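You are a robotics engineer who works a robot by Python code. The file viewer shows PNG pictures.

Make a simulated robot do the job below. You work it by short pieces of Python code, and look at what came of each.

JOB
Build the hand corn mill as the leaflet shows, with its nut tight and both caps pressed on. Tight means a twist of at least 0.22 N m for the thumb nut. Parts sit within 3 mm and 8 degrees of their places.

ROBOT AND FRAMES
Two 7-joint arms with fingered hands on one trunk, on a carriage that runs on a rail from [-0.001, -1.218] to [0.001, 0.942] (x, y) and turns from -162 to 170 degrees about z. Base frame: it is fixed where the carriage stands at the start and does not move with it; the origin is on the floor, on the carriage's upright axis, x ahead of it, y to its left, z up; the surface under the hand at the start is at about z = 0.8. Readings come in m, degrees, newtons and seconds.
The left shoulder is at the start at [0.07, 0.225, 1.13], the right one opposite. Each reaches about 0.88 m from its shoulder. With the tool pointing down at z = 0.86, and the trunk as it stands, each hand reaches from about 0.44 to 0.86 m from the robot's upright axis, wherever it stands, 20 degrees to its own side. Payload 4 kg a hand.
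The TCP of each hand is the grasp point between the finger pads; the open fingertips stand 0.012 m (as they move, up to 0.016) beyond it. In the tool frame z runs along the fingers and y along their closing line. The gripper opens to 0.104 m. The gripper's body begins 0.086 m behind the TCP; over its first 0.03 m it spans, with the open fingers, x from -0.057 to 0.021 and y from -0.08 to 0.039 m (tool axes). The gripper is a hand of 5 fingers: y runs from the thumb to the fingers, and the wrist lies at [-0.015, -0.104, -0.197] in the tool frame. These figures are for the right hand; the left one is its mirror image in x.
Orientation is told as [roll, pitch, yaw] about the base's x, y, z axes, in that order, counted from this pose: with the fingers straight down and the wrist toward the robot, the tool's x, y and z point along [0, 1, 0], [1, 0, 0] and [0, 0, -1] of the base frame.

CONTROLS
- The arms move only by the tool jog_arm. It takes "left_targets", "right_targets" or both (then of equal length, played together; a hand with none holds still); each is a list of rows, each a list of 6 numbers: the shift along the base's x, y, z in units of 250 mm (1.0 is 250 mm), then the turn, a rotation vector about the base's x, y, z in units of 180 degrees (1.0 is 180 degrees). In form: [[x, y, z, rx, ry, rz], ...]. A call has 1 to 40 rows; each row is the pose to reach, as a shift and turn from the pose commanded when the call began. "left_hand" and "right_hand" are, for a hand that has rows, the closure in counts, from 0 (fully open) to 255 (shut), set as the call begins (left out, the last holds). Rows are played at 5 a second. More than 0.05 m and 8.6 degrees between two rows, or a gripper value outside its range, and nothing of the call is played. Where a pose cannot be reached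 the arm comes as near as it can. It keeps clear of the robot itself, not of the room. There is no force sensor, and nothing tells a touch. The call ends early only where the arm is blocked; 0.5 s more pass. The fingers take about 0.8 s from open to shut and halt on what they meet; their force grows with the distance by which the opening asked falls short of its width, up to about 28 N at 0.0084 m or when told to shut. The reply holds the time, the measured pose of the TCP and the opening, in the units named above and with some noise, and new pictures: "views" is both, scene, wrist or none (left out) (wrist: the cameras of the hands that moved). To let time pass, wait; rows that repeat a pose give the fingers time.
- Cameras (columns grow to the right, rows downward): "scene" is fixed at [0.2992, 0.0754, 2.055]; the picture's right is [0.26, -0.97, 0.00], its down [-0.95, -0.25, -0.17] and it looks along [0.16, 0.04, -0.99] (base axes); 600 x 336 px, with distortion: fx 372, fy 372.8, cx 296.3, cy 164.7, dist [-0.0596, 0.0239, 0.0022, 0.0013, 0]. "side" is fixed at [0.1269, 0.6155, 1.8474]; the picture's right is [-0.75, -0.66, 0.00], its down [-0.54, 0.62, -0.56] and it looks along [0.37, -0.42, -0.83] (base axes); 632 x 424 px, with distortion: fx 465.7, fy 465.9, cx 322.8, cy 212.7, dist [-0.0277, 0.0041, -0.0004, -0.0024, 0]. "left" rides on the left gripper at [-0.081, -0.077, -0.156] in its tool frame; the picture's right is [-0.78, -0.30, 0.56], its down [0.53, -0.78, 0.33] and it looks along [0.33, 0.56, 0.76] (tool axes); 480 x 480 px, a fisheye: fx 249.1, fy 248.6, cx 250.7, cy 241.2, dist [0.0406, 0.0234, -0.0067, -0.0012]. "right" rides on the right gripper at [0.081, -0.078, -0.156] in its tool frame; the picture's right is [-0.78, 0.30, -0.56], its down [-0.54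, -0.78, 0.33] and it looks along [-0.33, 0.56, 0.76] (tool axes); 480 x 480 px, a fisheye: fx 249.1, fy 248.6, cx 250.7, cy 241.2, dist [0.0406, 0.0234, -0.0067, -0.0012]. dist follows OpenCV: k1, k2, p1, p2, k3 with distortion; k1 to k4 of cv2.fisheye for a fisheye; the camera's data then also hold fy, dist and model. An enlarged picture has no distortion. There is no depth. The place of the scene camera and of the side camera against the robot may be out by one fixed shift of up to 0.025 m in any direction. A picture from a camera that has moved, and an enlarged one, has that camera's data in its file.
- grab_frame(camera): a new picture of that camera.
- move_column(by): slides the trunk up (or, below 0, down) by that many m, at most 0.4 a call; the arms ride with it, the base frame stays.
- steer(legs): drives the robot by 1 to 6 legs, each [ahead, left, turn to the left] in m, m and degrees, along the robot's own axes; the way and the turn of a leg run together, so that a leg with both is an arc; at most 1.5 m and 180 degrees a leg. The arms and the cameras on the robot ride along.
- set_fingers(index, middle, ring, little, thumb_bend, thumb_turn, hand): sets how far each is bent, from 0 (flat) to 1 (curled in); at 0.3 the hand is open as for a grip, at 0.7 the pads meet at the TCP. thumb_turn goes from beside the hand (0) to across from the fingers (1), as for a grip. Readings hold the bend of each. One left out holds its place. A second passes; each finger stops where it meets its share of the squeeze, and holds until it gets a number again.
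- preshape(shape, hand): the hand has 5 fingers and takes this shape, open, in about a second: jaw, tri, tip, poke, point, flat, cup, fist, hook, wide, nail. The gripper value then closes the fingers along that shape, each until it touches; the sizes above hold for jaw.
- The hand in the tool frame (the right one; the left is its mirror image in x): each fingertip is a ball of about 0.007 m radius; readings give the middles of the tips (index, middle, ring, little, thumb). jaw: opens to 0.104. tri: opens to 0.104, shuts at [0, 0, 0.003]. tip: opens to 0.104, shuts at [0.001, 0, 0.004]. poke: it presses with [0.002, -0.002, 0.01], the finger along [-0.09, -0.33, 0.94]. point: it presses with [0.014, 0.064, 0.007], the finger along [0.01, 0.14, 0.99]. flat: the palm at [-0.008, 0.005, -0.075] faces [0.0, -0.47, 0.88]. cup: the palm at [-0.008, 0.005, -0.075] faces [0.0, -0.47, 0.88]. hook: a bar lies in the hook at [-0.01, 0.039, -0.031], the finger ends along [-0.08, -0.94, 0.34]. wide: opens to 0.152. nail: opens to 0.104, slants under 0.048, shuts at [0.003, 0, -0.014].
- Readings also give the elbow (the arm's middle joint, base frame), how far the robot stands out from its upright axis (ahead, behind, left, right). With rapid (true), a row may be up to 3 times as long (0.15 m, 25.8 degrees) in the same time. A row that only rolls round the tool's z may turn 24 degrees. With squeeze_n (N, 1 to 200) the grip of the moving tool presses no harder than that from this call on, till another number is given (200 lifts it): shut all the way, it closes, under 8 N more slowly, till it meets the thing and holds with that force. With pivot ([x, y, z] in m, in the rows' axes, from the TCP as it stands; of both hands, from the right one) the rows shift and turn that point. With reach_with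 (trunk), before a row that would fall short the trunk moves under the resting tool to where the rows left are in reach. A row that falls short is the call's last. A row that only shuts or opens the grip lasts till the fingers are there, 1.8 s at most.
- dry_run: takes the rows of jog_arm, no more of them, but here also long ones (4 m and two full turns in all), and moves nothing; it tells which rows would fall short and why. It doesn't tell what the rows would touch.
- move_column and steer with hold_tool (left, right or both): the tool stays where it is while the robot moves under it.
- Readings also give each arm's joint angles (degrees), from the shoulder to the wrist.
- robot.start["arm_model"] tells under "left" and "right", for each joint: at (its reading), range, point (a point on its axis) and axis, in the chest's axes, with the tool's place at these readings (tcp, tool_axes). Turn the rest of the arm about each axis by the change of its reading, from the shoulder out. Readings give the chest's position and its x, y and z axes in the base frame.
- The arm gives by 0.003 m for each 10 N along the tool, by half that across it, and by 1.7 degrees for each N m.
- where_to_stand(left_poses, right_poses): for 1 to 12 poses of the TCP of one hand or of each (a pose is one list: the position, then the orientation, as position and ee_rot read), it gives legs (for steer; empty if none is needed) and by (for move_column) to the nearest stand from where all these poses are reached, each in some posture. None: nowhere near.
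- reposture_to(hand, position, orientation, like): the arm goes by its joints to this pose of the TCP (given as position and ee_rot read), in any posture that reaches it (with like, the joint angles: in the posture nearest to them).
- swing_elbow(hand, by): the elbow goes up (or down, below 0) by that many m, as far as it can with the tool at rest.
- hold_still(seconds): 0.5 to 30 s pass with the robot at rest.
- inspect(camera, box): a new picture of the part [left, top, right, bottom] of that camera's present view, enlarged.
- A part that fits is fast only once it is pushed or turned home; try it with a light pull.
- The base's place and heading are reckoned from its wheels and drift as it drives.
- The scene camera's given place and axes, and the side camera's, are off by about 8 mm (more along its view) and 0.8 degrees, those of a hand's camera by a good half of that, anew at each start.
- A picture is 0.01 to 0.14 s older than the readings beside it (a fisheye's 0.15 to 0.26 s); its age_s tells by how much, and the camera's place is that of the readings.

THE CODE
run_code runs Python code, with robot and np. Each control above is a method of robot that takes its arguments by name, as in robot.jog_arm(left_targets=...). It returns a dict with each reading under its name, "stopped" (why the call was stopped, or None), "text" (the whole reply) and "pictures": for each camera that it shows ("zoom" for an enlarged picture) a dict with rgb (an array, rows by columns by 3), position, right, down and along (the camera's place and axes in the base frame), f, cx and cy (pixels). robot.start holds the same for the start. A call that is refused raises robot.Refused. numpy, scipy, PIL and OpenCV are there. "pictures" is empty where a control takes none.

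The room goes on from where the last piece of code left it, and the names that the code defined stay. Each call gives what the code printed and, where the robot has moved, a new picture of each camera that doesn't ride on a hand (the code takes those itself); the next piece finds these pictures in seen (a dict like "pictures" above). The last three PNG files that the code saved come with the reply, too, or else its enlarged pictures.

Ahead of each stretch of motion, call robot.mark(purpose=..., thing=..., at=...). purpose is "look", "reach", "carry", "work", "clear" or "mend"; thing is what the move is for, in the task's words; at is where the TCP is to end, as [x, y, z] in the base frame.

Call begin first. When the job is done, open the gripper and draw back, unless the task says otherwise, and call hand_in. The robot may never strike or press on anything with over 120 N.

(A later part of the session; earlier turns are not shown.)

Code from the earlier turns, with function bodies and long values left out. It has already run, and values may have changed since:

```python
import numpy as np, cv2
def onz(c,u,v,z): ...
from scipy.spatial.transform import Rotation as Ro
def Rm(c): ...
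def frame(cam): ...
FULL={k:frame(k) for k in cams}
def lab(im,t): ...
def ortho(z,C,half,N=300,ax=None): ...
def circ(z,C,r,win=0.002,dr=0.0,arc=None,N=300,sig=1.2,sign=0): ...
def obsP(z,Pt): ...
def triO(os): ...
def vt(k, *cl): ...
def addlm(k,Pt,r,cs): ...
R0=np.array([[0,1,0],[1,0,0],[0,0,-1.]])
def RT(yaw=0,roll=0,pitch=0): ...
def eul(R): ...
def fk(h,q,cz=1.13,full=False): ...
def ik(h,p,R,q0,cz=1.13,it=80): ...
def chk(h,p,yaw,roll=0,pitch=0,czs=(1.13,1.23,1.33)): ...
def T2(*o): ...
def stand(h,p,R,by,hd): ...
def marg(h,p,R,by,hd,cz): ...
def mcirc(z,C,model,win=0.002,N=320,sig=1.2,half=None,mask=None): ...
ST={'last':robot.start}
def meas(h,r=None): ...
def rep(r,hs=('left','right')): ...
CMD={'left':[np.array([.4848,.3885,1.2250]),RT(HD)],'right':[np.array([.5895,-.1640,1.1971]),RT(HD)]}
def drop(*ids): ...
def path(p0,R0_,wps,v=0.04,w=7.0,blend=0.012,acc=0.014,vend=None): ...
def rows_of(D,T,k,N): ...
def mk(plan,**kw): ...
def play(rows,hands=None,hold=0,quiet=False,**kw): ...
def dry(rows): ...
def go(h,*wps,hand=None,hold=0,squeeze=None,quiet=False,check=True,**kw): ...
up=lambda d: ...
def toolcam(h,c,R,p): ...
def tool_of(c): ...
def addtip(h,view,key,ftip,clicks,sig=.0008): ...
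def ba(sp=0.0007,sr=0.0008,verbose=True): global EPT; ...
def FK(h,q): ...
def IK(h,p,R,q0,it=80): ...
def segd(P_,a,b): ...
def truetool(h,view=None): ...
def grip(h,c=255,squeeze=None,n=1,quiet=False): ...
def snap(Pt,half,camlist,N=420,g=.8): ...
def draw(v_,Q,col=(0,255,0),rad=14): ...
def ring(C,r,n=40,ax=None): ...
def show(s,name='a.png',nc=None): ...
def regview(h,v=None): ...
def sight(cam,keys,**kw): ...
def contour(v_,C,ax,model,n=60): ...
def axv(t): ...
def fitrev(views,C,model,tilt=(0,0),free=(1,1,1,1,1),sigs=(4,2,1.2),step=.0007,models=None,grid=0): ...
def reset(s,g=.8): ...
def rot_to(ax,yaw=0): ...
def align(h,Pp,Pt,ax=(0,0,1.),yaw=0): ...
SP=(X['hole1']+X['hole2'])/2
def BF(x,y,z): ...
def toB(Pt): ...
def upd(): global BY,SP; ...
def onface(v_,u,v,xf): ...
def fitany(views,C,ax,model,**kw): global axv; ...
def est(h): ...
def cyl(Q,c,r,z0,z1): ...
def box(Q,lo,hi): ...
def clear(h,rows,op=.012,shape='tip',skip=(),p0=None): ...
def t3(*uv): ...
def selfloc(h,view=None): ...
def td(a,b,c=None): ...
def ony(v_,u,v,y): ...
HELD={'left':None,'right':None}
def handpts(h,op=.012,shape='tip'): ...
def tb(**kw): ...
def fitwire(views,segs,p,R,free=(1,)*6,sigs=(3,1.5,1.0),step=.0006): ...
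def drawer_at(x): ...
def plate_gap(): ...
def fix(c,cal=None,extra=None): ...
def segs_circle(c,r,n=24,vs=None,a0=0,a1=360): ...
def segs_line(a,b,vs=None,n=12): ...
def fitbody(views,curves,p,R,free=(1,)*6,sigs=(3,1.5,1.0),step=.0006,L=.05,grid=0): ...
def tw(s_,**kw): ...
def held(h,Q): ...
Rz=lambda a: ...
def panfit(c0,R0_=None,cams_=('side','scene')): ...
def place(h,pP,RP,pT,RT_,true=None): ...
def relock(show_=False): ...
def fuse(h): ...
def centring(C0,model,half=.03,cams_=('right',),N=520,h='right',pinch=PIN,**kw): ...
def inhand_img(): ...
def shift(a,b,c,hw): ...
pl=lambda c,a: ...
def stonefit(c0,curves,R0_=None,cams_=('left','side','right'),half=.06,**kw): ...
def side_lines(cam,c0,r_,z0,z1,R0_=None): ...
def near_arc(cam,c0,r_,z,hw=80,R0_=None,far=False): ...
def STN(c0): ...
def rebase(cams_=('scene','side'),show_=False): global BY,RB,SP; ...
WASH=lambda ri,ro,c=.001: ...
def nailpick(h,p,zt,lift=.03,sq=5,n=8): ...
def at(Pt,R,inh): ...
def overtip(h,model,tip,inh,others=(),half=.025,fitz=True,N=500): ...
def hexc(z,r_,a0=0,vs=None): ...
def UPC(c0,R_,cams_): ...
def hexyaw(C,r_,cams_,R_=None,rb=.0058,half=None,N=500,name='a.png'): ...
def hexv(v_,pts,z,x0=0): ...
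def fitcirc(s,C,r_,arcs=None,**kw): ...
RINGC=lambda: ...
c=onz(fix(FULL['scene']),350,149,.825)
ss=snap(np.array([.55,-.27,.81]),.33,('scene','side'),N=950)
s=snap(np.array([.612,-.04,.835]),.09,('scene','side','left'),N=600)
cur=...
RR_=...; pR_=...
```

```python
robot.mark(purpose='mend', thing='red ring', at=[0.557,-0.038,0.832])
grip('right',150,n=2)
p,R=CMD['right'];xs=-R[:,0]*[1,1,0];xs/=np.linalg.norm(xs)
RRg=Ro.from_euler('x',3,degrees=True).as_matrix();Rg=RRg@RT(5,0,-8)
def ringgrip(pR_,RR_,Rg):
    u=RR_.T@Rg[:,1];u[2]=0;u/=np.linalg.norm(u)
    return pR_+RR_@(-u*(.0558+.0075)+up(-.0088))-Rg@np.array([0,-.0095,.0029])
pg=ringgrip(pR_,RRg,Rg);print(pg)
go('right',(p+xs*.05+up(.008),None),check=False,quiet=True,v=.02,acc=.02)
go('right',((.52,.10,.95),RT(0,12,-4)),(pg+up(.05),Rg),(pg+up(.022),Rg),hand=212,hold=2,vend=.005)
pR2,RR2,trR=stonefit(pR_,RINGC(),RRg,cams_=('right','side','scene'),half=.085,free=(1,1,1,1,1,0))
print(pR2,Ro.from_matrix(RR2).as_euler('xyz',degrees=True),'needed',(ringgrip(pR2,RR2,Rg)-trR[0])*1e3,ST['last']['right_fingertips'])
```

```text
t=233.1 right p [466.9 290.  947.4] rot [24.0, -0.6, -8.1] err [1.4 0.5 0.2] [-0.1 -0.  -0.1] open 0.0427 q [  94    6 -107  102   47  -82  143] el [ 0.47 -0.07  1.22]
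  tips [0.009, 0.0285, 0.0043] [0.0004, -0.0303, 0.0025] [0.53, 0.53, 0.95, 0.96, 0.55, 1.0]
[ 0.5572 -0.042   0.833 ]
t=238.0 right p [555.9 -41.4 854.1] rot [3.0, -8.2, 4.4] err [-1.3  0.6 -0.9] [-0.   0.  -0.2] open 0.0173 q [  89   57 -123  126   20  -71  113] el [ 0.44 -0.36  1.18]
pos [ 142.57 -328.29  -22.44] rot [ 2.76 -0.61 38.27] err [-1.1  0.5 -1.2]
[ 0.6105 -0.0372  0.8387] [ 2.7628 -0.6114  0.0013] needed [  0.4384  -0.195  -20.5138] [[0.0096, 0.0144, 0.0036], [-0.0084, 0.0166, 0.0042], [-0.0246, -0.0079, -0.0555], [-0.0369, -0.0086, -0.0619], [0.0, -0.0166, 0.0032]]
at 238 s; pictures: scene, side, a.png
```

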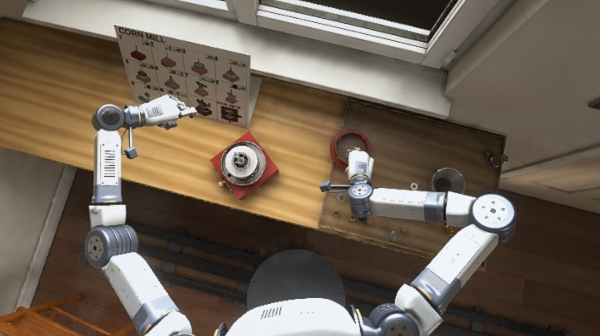

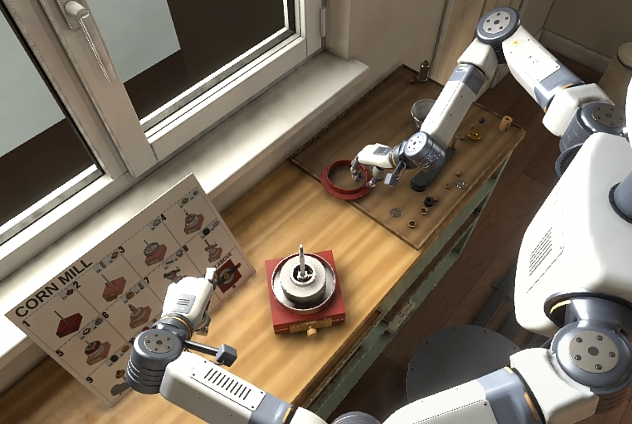

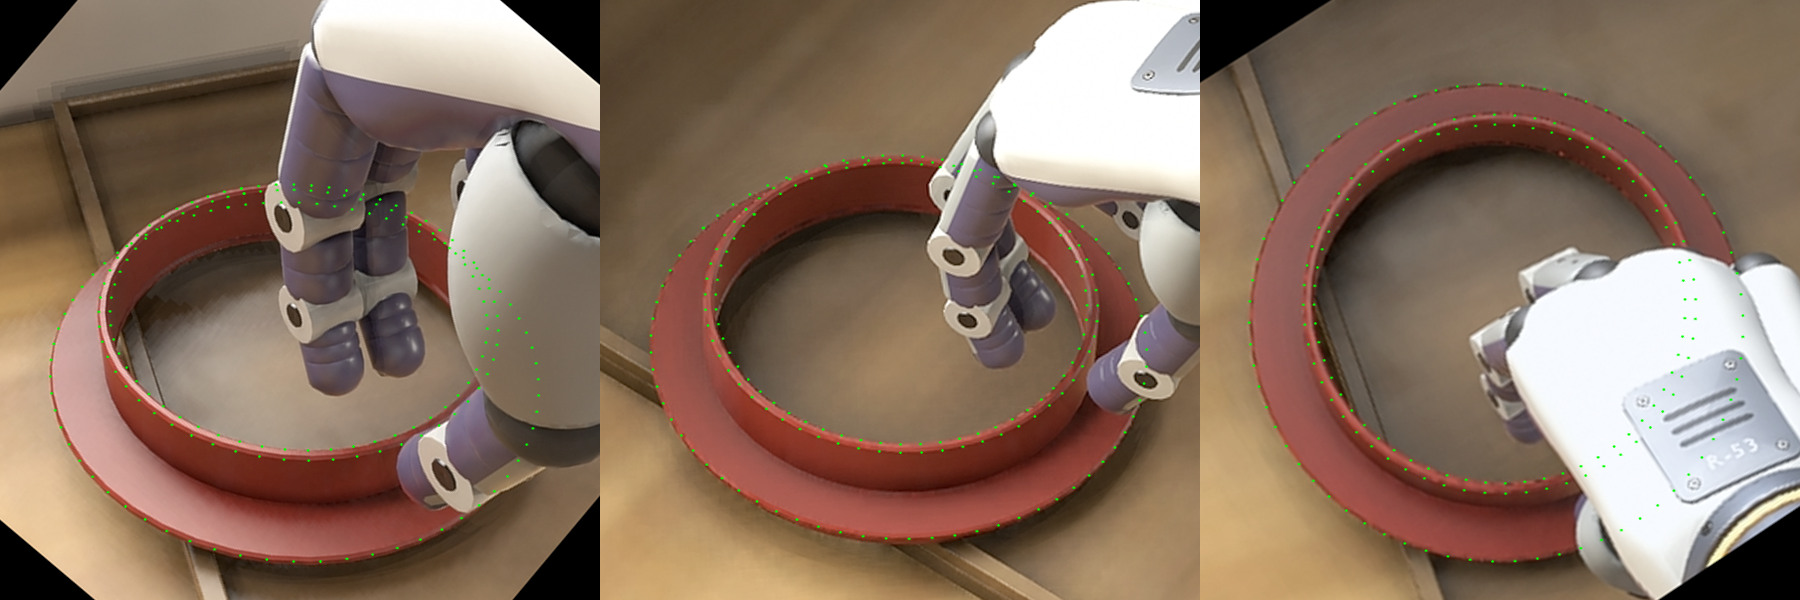

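```python
go('right',(CMD['right'][0]+[.0004,0,-.0215],None),v=.008,check=False)
r=grip('right',255,200,n=3)
print('before lift',r['right_position'])
robot.mark(purpose='carry', thing='red ring', at=[0.414,0.28,0.925])
go('right',(CMD['right'][0]+up(.025),None),v=.01,hold=1,check=False)
pR_,RR_,trR=stonefit(pR2+up(.02),RINGC(),RR2,cams_=('right','side','scene'),half=.085,free=(1,1,1,1,1,0),grid=.005)
def ringdepth(pR_,RR_,tr):
    T=np.array(ST['last']['right_fingertips'])[[0,1,4]]@tr[1].T+tr[0];L=(T-pR_)@RR_
    print('tips r',np.round(np.hypot(L[:,0],L[:,1])*1e3,1),'depth',np.round(-L[:,2]*1e3,1),'ring in hand',np.round(Ro.from_matrix(R0@tr[1].T@RR_).as_euler('xyz',degrees=True),1))
print(pR_,Ro.from_matrix(RR_).as_euler('xyz',degrees=True));ringdepth(pR_,RR_,trR)
F0=frame('right')['rgb'].copy()
```

```text
t=238.9 right p [556.6 -43.1 833. ] rot [3.0, -8.1, 4.4] err [-1.  -1.1 -0.5] [-0.   0.1 -0.2] open 0.0173 q [  86   56 -123  123   17  -70  114] el [ 0.44 -0.36  1.17]
t=240.4 right p [557.  -43.3 832.7] rot [3.0, -8.2, 4.4] err [-0.6 -1.3 -0.8] [-0.   0.  -0.2] open 0.0031 q [  86   56 -123  123   17  -70  114] el [ 0.44 -0.36  1.17]
  tips [0.0091, 0.0045, 0.0034] [0.0014, -0.0093, 0.0005] [0.71, 0.71, 0.98, 0.99, 0.66, 1.0]
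before lift [0.557, -0.0433, 0.8327]
t=241.7 right p [557.7 -41.8 857.1] rot [3.0, -8.1, 4.4] err [ 0.1  0.2 -1.4] [-0.   0.1 -0.2] open 0.0 q [  89   57 -121  126   20  -71  111] el [ 0.44 -0.36  1.18]
pos [ 145.18 -334.32  -11.93] rot [ 3.58 11.32 38.34] err [ 0.1 -0.  -0.9]
[ 0.6131 -0.0433  0.8493] [ 3.5805 11.3195  0.078 ]
tips r [52.  51.7 62.7] depth [4.8 5.  8.1] ring in hand [-0.3 19.1 -5.6]
at 242 s; pictures: scene, side, a.png
```

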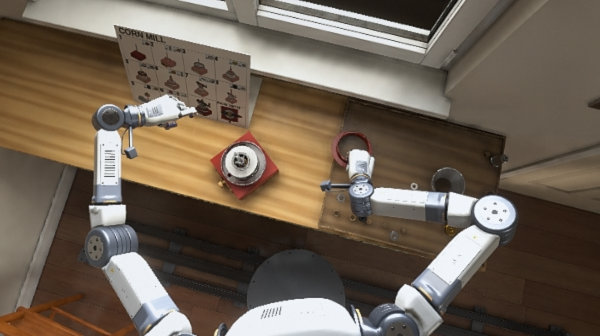

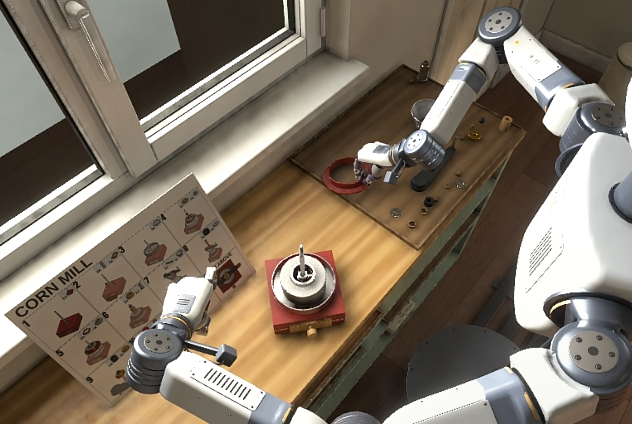

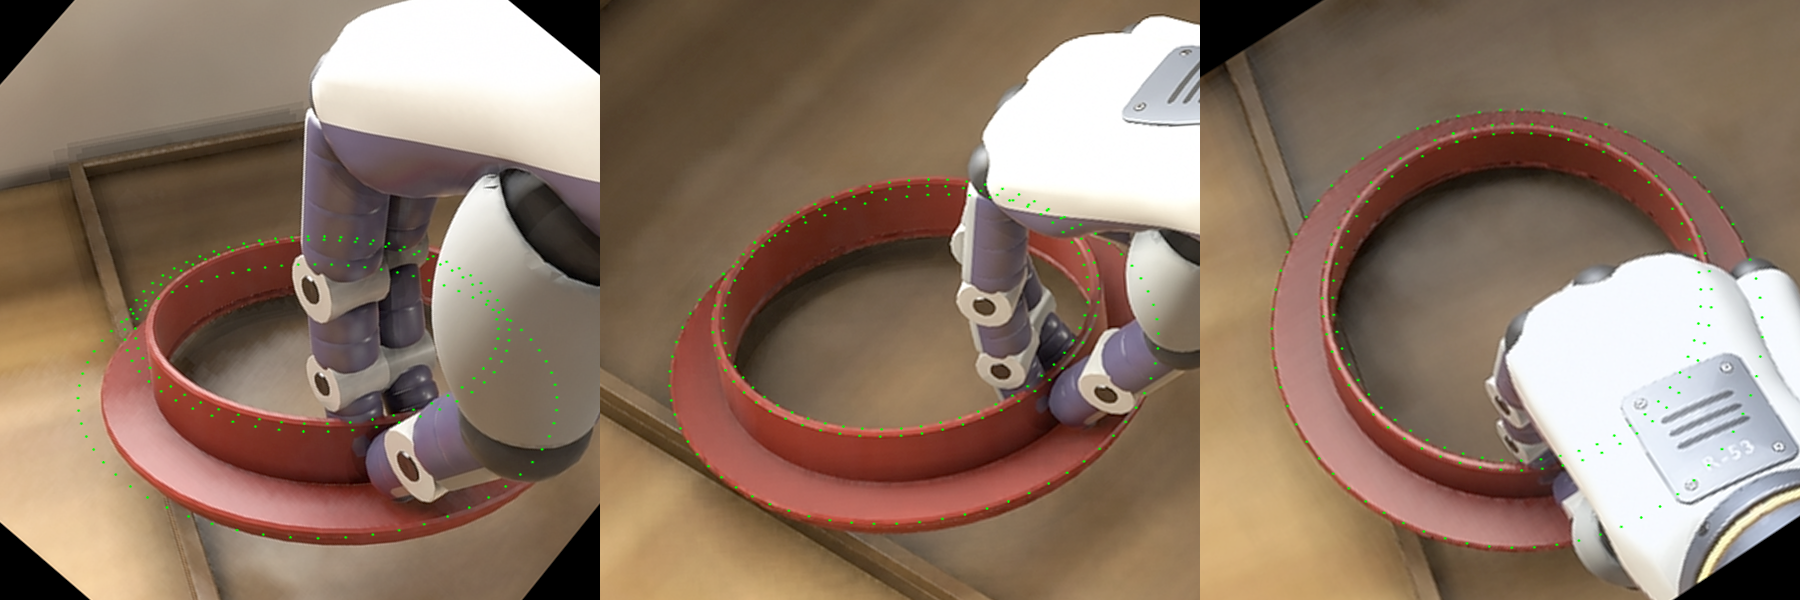

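```python
print(ST['last']['right_fingertips'],ST['last']['right_bend'])
for dz in(0,.006):
    pR_,RR_,trR=stonefit(np.array([.613,-.045,.849+dz]),RINGC(),RR_,cams_=('right','side','scene'),half=.085,free=(1,1,1,1,1,0),grid=.006)
    print(pR_,Ro.from_matrix(RR_).as_euler('xyz',degrees=True));ringdepth(pR_,RR_,trR)
s=snap(trR[0],.03,('right','side','left'),N=600);show(s,'b.png')
```

```text
[[0.0088, 0.0049, 0.0035], [-0.0079, 0.0029, 0.0035], [-0.0248, -0.0051, -0.0654], [-0.0372, -0.0053, -0.0705], [0.0034, -0.0077, 0.0028]] [0.7, 0.71, 1.0, 1.0, 0.68, 1.0]
pos [ 145.31 -334.29  -11.4 ] rot [ 2.84 11.94 38.2 ] err [ 0.1 -0.  -0.9]
[ 0.6133 -0.0432  0.8498] [ 2.8421 11.9383 -0.0709]
tips r [52.  51.7 62.6] depth [5.7 6.1 9.2] ring in hand [-1.1 19.7 -5.8]
pos [ 145.34 -334.13  -11.4 ] rot [ 3.03 11.96 38.23] err [ 0.1 -0.  -0.9]
[ 0.6133 -0.0431  0.8498] [ 3.0331 11.9574 -0.0313]
tips r [52.  51.7 62.6] depth [5.8 6.1 9.3] ring in hand [-0.9 19.8 -5.7]
at 242 s; pictures: a.png, b.png
```

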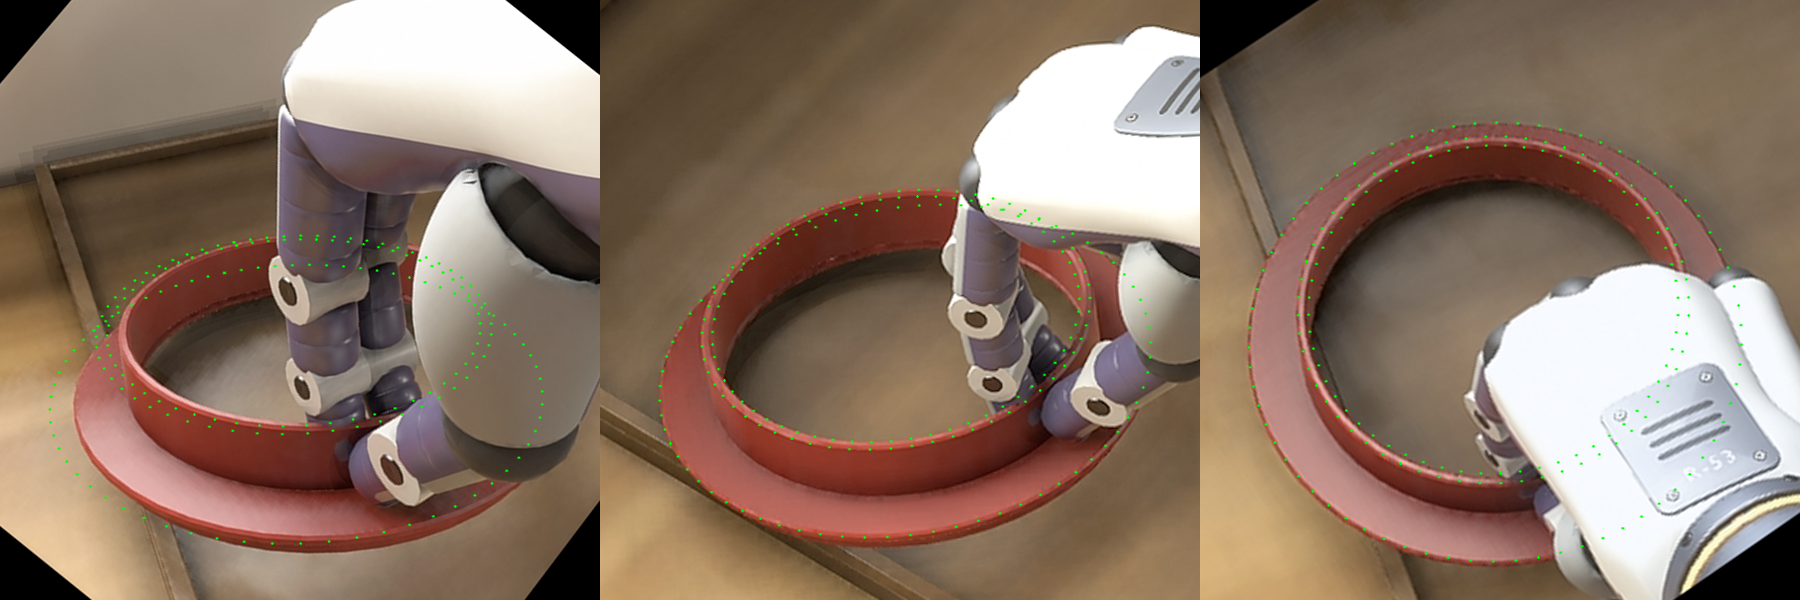

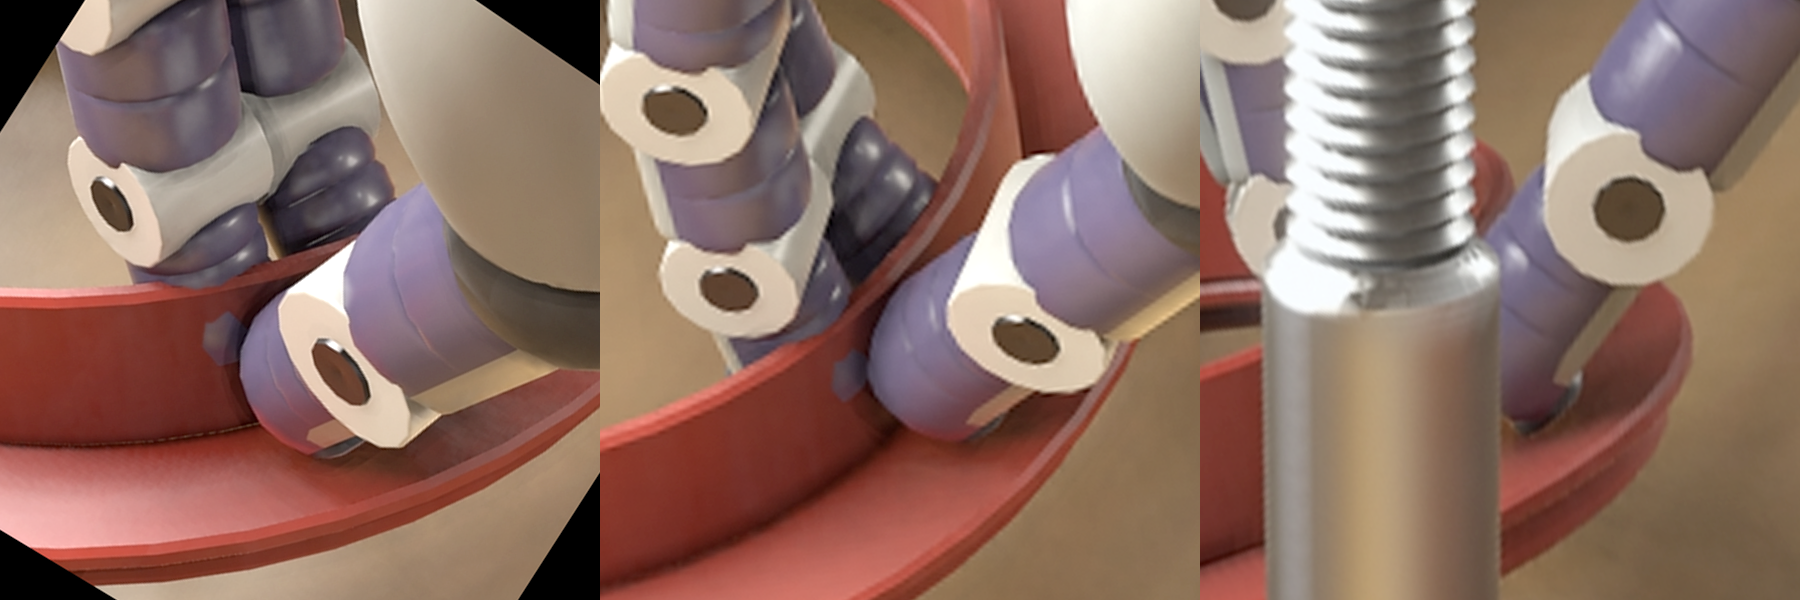

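```python
go('right',(CMD['right'][0]+[-.005,.01,.03],RT(8,0,-13)),v=.015,hold=3,check=False)
e,R=est('right')[:2];c0=e+R@(trR[1].T@(pR_-trR[0]));Rr0=R@trR[1].T@RR_
pR_,RR_,trR=stonefit(c0,RINGC(),Rr0,cams_=('right','side','scene'),half=.085,free=(1,1,1,1,1,0),grid=.006)
print(pR_,Ro.from_matrix(RR_).as_euler('xyz',degrees=True),'in hand',trR[1].T@(pR_-trR[0]));ringdepth(pR_,RR_,trR);print(ST['last']['right_fingertips'])
```

```text
t=243.0 right p [554.2 -32.8 887.6] rot [0.0, -13.2, 7.9] err [ 1.6 -0.8 -0.9] [ 0.  -0.2 -0.1] open 0.0 q [  93   56 -122  130   19  -77  110] el [ 0.44 -0.36  1.19]
pos [ 139.82 -318.25   24.86] rot [-0.28  6.27 40.63] err [ 1.1 -0.5 -1.2]
[ 0.6078 -0.0272  0.8861] [-0.2811  6.2675  2.3649] in hand [-0.0021  0.0526  0.0135]
tips r [50.3 51.4 60.5] depth [6.3 7.  8.9] ring in hand [-1.5 19.3 -5.8]
[[0.0104, 0.0046, 0.0032], [-0.0075, 0.002, 0.0032], [-0.0248, -0.0051, -0.0654], [-0.0371, -0.0057, -0.0708], [0.0027, -0.0073, 0.0019]]
at 243 s; pictures: scene, side, a.png
```

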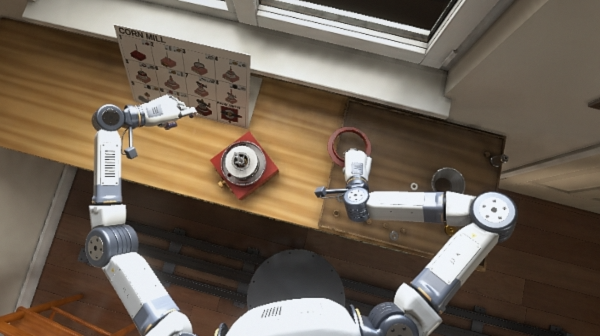

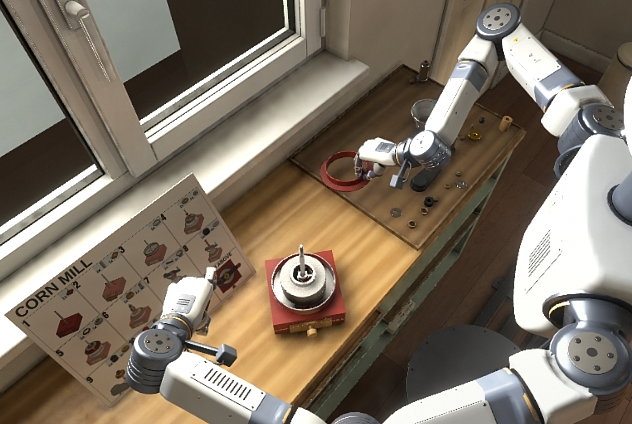

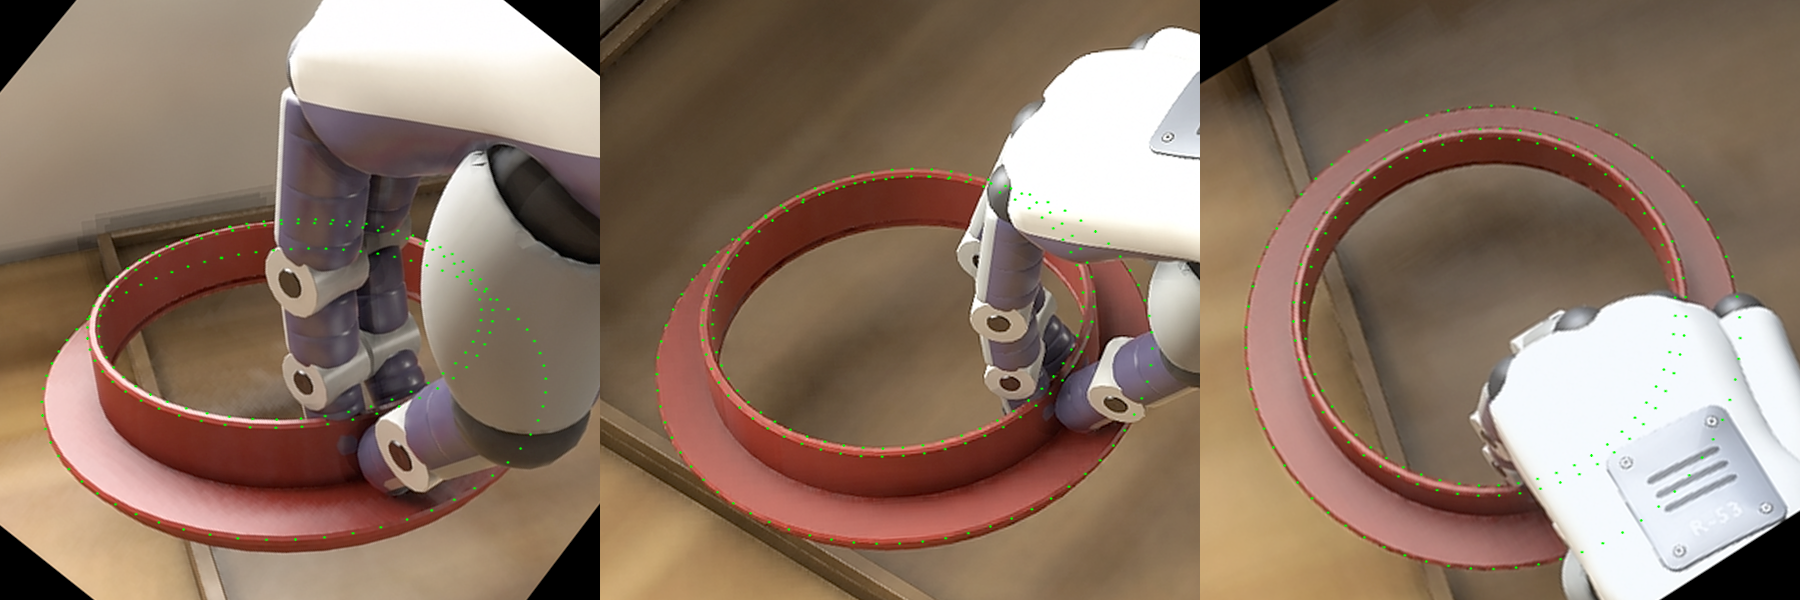

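```python
def ringnow(cams_=('right','side','left'),grid=.006):
    global pR_,RR_,trR
    e,R=est('right')[:2];c0=e+R@(trR[1].T@(pR_-trR[0]));Rr0=R@trR[1].T@RR_
    pR_,RR_,trR=stonefit(c0,RINGC(),Rr0,cams_=cams_,half=.09,free=(1,1,1,1,1,0),grid=grid)
    print(pR_,'axis',RR_[:,2],'in hand',trR[1].T@(pR_-trR[0]));ringdepth(pR_,RR_,trR);print(ST['last']['right_fingertips'])
go('right',((.50,.085,.935),RT(14,0,-13)),v=.035,hold=1)
ringnow()
```

```text
t=244.9 right p [501.5  85.2 936.1] rot [0.1, -12.8, 14.0] err [1.5 0.2 1.1] [0.  0.2 0. ] open 0.0 q [  96   36 -113  130   33  -88  112] el [ 0.48 -0.25  1.21]
pos [  86.08 -194.87   73.16] rot [-0.51  6.23 46.57] err [1.  0.  1.9]
[0.554  0.0962 0.9343] axis [0.1061 0.0244 0.9941] in hand [-0.0018  0.0523  0.0146]
tips r [51.4 51.5 60.6] depth [4.7 5.7 6.6] ring in hand [-1.9 19.  -5.8]
[[0.0087, 0.0032, 0.0025], [-0.0075, 0.002, 0.0032], [-0.0248, -0.0051, -0.0654], [-0.0371, -0.0057, -0.0708], [0.002, -0.0071, 0.001]]
at 245 s; pictures: scene, side, a.png
```

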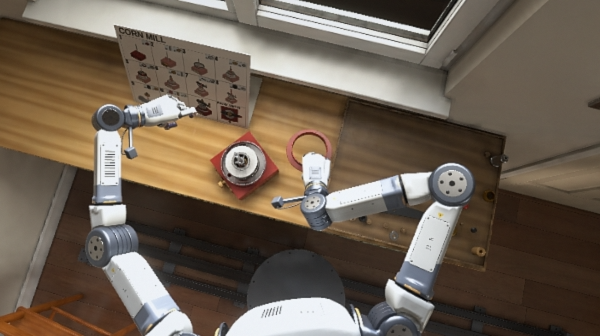

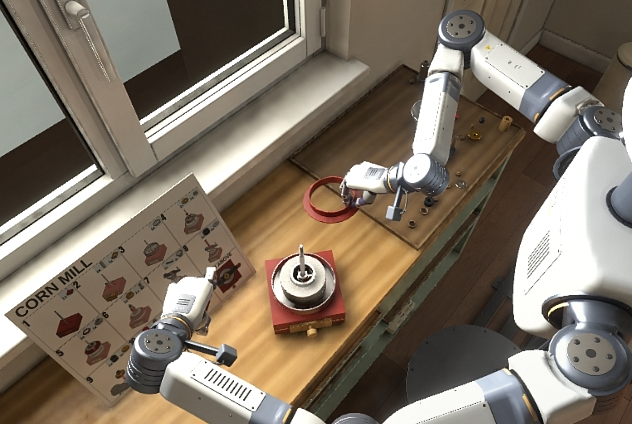

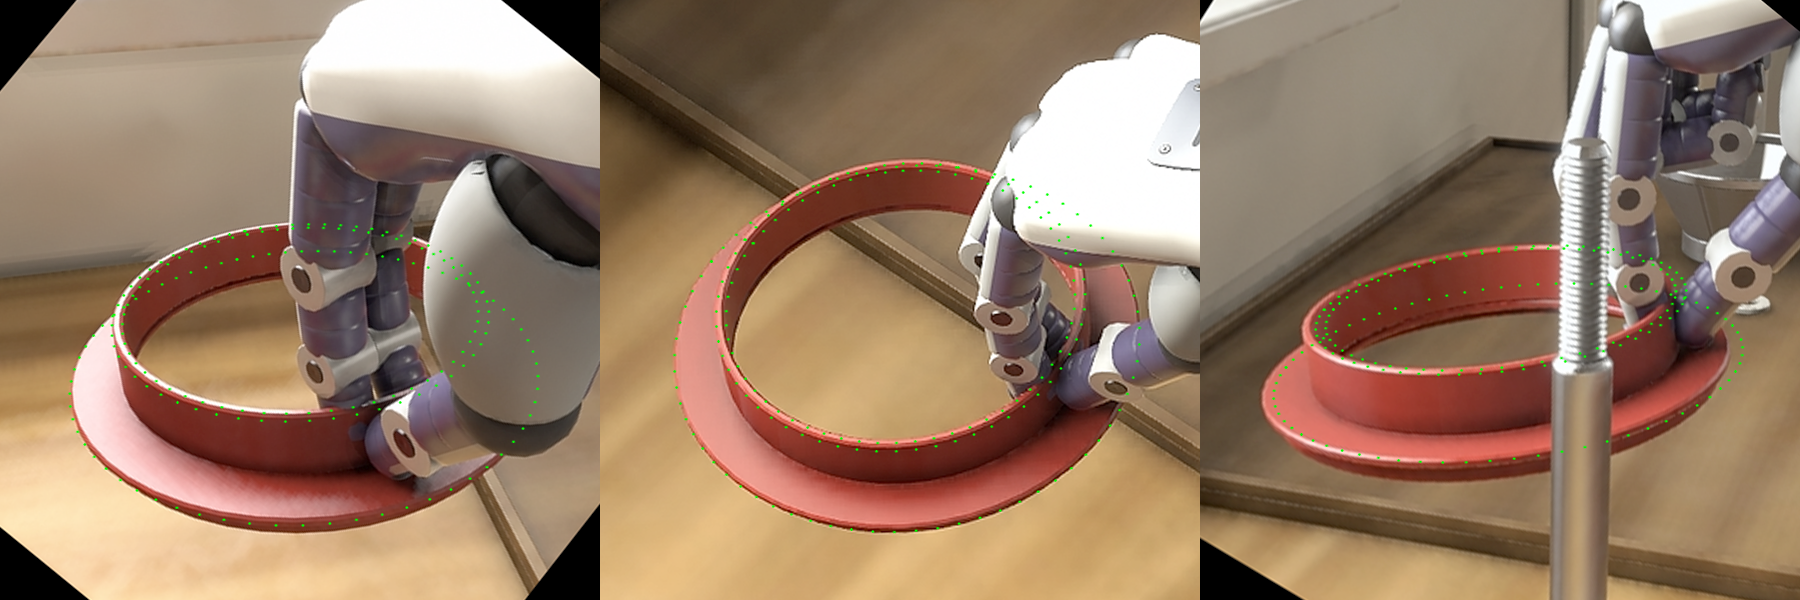

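```python
s=snap(trR[0],.03,('right','side','left'),N=600);show(s,'b.png')
```

```text
at 245 s; pictures: b.png
```

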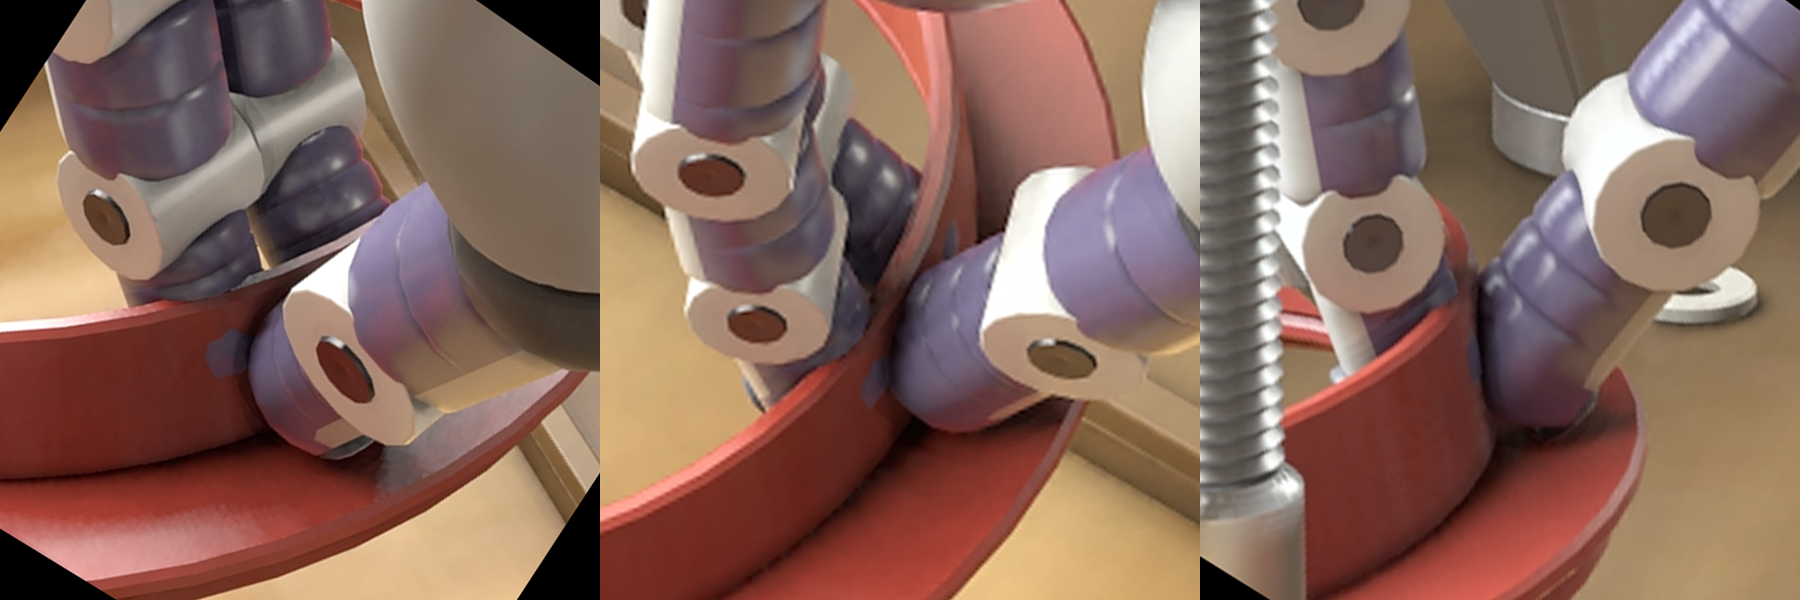

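```python
t=np.linspace(0,2*np.pi,36);held('right',np.vstack([pR_+np.c_[r_*np.cos(t),r_*np.sin(t),0*t+dz]@RR_.T for r_,dz in((.0525,0),(.071,-.019),(.068,-.027),(.0525,-.021))]))
RA=RT(18,0.5,-12.5);inh=trR[1].T@(pR_-trR[0]);pA=np.r_[SP[:2],.948]-RA@inh;print(pA)
p,R=CMD['right']
wps=[((.475,.13,1.07),RA),((.44,.225,1.105),RA),(np.r_[pA[:2],1.09],RA),(pA,RA)]
rows=mk({'right':wps},vend=.005);print(dry(rows));clear('right',rows,.003,'tri')
for z in(1.09,.95,.92): print(np.round(IK('right',np.r_[pA[:2],z],RA,np.array(ST['last']['right_joint angles'],float))[0]))
```

```text
[0.4159 0.2759 0.9509]
True
clear mm: {'spindle': (17, 11.75, [-9, 31, -37]), 'pan': (26, 15.0, [-9, 109, 61]), 'stone': (11, 15.0, [-7, 96, 50])} rows 15
[ 117.    1. -104.  108.   65.  -87.  114.]
[  91.    0. -106.  106.   40.  -94.  116.]
[  84.    1. -106.  104.   34.  -95.  113.]
at 245 s; pictures: scene, side
```

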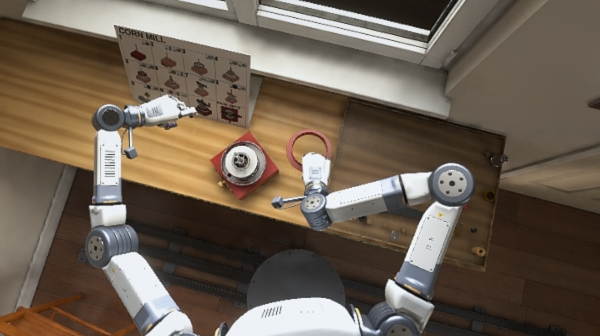

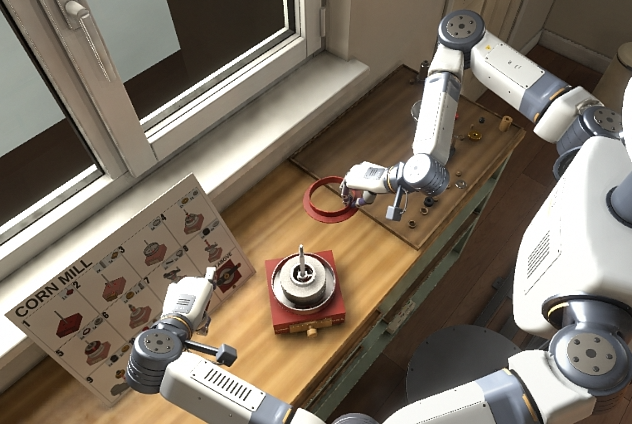

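```python
play(rows,hold=2);ringnow(('left','side','right'),.004)
```

```text
t=248.3 right p [414.6 276.7 950.7] rot [0.7, -12.4, 17.9] err [-1.3  0.8 -0.2] [ 0.2  0.2 -0.1] open 0.0004 q [  98   -1 -108  107   47  -92  118] el [ 0.45 -0.04  1.22]
pos [ 2.23 -2.4  85.44] rot [-0.73  7.93 50.64] err [-1.5  0.8  0. ]
[0.4702 0.2887 0.9466] axis [0.132  0.042  0.9904] in hand [-0.0058  0.0545  0.0164]
tips r [53.1 53.  63. ] depth [4.5 5.9 7.5] ring in hand [-2.7 20.3 -6. ]
[[0.0064, 0.0045, 0.0027], [-0.0098, 0.0029, 0.0034], [-0.0248, -0.0051, -0.0654], [-0.0371, -0.0057, -0.0708], [0.0004, -0.0069, 0.0016]]
at 248 s; pictures: scene, side, a.png
```

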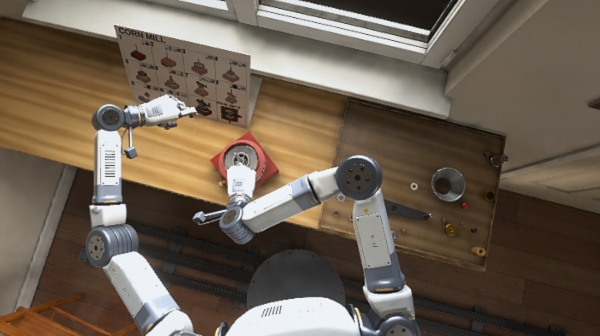

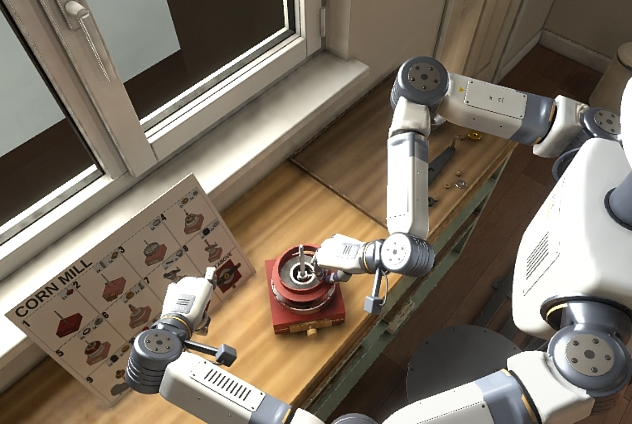

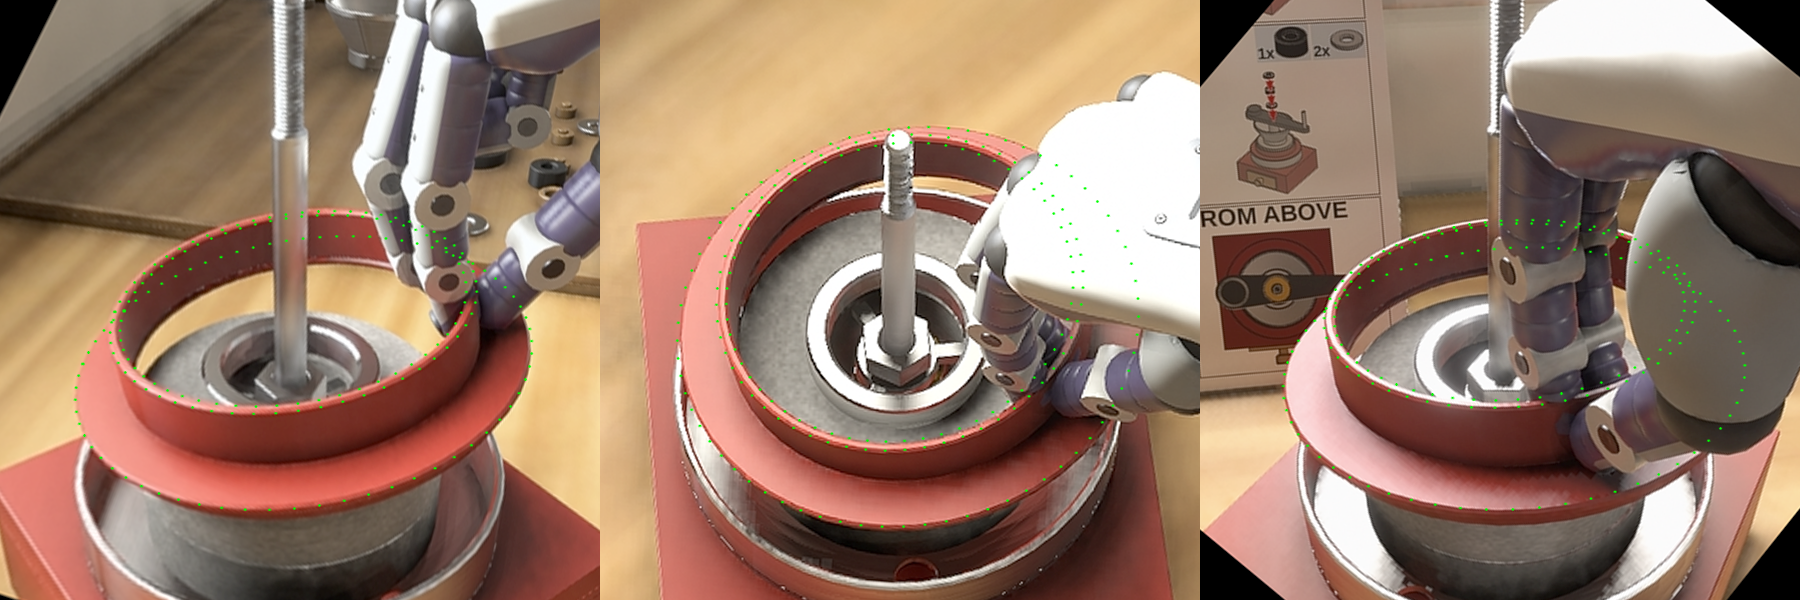

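```python
p,R=CMD['right']
go('right',(p+[.0004,.0032,-.005],None),(p+[.0004,.0032,-.019],None),v=.007,blend=.002,hold=2,check=False);ringnow(('left','side','right'),.003)
```

```text
t=249.8 right p [417.4 279.9 931.4] rot [0.6, -12.5, 17.9] err [ 1.1  0.8 -0.5] [ 0.1  0.  -0.1] open 0.0005 q [  96   -2 -110  105   45  -90  119] el [ 0.45 -0.03  1.22]
pos [-2.05  6.07 56.42] rot [ 2.54  9.94 51.15] err [ 1.3  0.7 -0.3]
[0.4659 0.2971 0.9176] axis [ 0.178  -0.0048  0.984 ] in hand [0.0015 0.047  0.0248]
tips r [51.7 50.1 61.7] depth [-3.2 -3.7 -0.9] ring in hand [ 0.9 22.4 -5.5]
[[0.0031, 0.0004, 0.0022], [-0.0098, 0.0029, 0.0034], [-0.0248, -0.0051, -0.0654], [-0.0371, -0.0057, -0.0708], [-0.0061, -0.0095, 0.0012]]
at 250 s; pictures: scene, side, a.png
```

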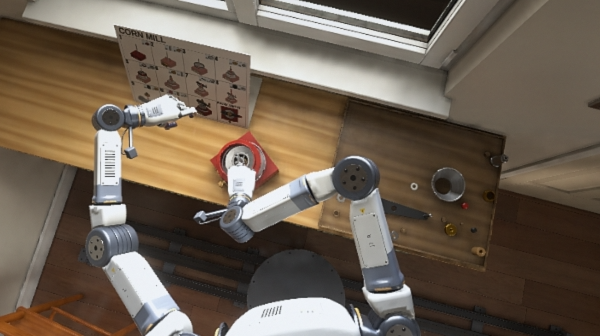

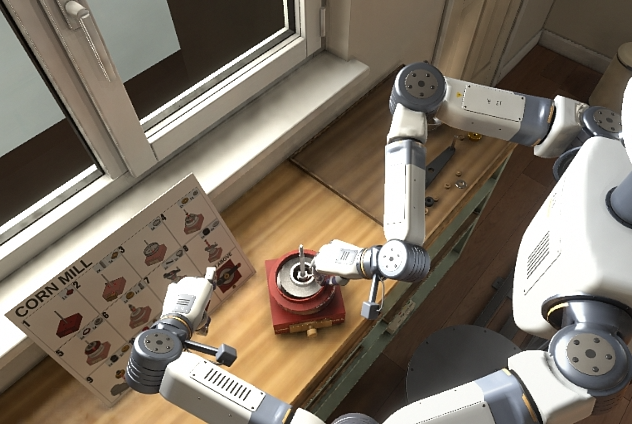

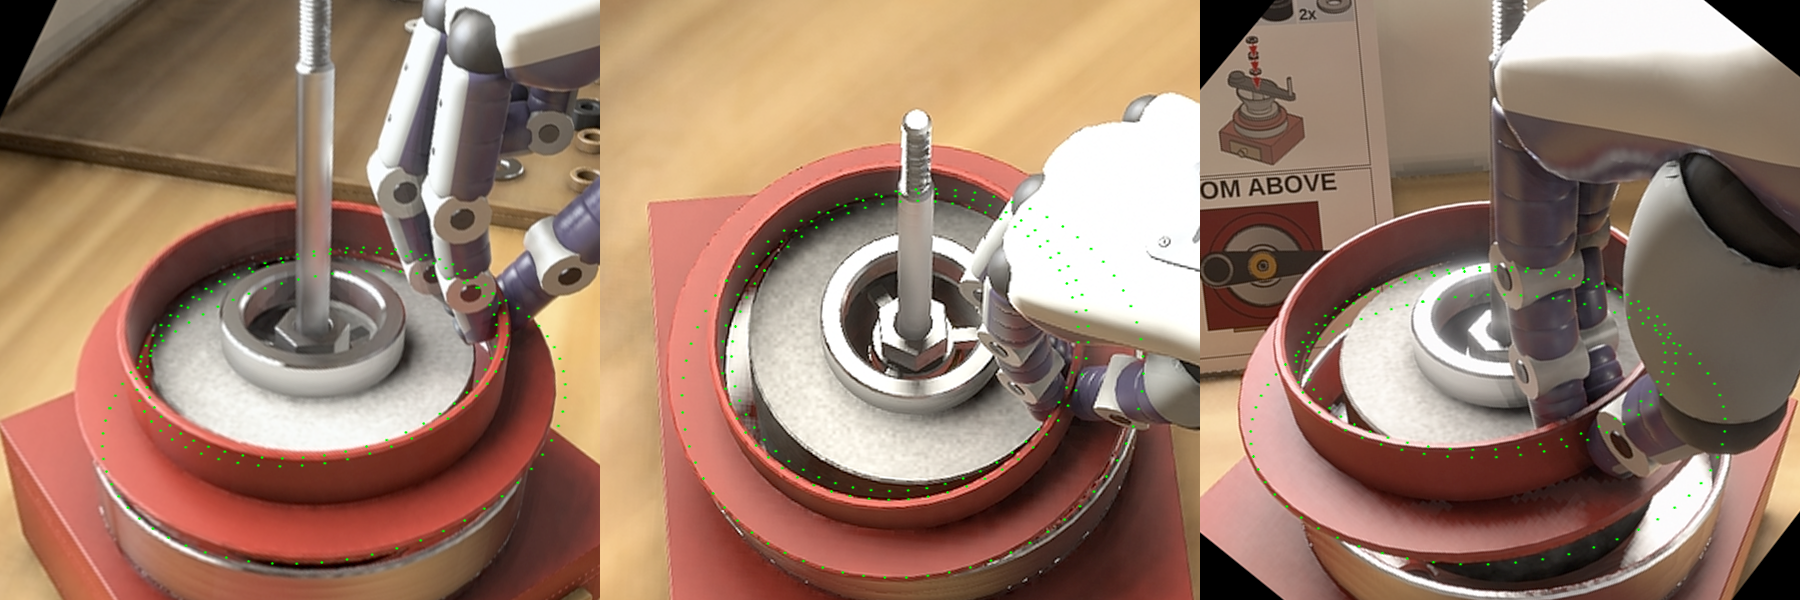

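```python
pR_,RR_,trR=stonefit(np.r_[SP[:2]+[.002,.006],.931],RINGC(),Ro.from_euler('xy',[-6,2],degrees=True).as_matrix(),cams_=('left','side','right'),half=.09,free=(1,1,1,1,1,0),grid=.005)
print(pR_,'axis',RR_[:,2],'in hand',trR[1].T@(pR_-trR[0]));ringdepth(pR_,RR_,trR)
```

```text
pos [-1.77 11.36 70.61] rot [-5.39 -0.44 38.27] err [ 1.3  0.7 -0.3]
[0.4662 0.3024 0.9318] axis [-0.0077  0.094   0.9955] in hand [0.0065 0.0519 0.0114]
tips r [52.3 52.  63.2] depth [3.7 5.5 6. ] ring in hand [ -9.7  11.3 -18.3]
at 250 s; pictures: a.png
```

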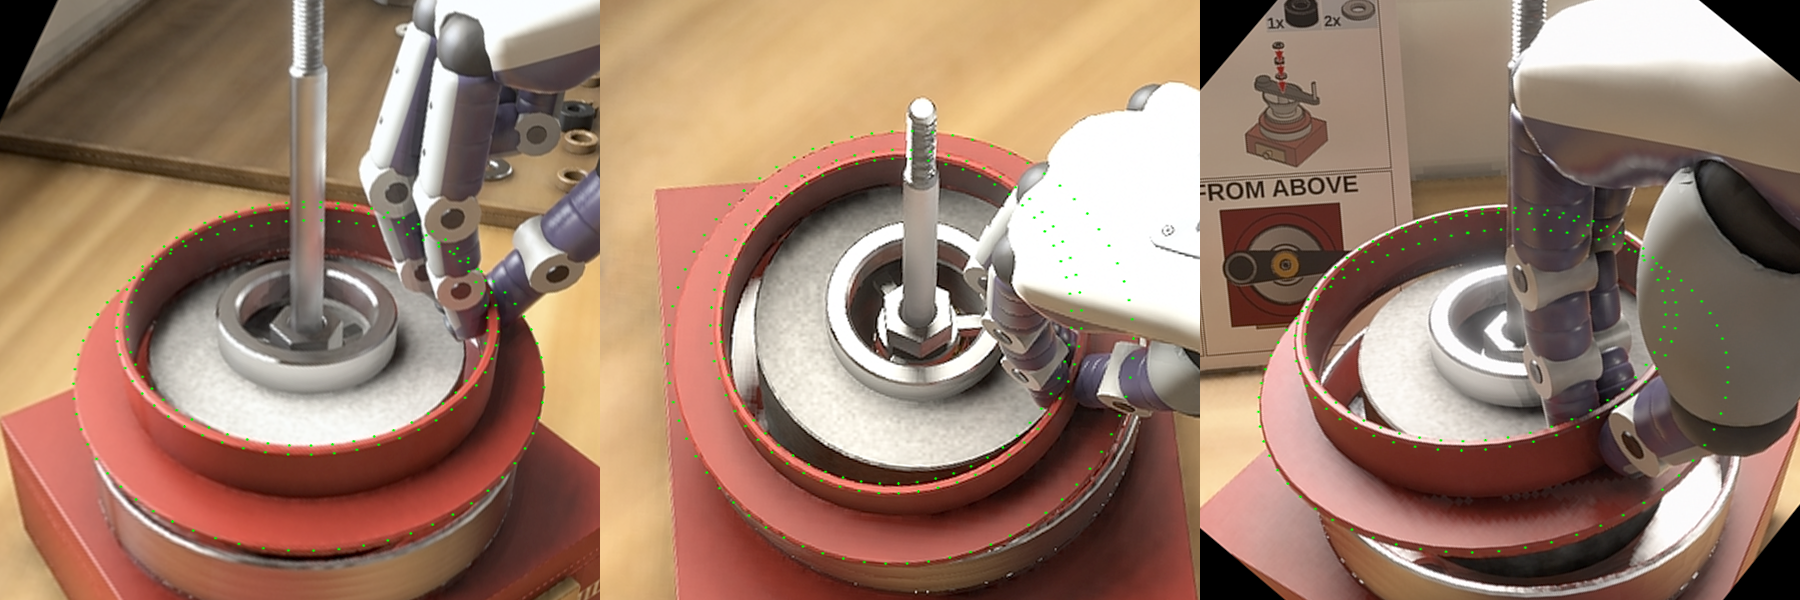

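```python
p,R=CMD['right']
go('right',(p+[.003,-.0105,.0005],None),v=.004,hold=2,check=False)
def ringfit(c0,rots=((0,0),(0,8),(-5,3)),cams_=('left','side','right')):
    s=snap(c0,.09,cams_,N=600);out=[]
    for a in rots:
        reset(s);p_,R_=fitbody(s,RINGC(),c0,Ro.from_euler('xy',a,degrees=True).as_matrix(),free=(1,1,1,1,1,0),sigs=(6,3,1.2),grid=.005);print(np.round((p_-SP*[1,1,0])*1e3,1),np.round(np.degrees(R_[:2,2]),1));out.append((p_,R_))
    show(s);return out
o=ringfit(np.r_[SP[:2],.928])
```

```text
t=251.3 right p [419.6 269.3 933.2] rot [0.6, -12.4, 17.9] err [0.3 0.7 0.8] [ 0.1  0.1 -0.1] open 0.0005 q [  96    0 -110  108   44  -90  119] el [ 0.46 -0.04  1.22]
[  2.6  -0.8 928.1] [-0.   4.9]
[  0.6  -3.3 918.8] [10.   0.3]
[  2.6  -0.7 928.1] [-0.   4.9]
at 251 s; pictures: scene, side, a.png
```

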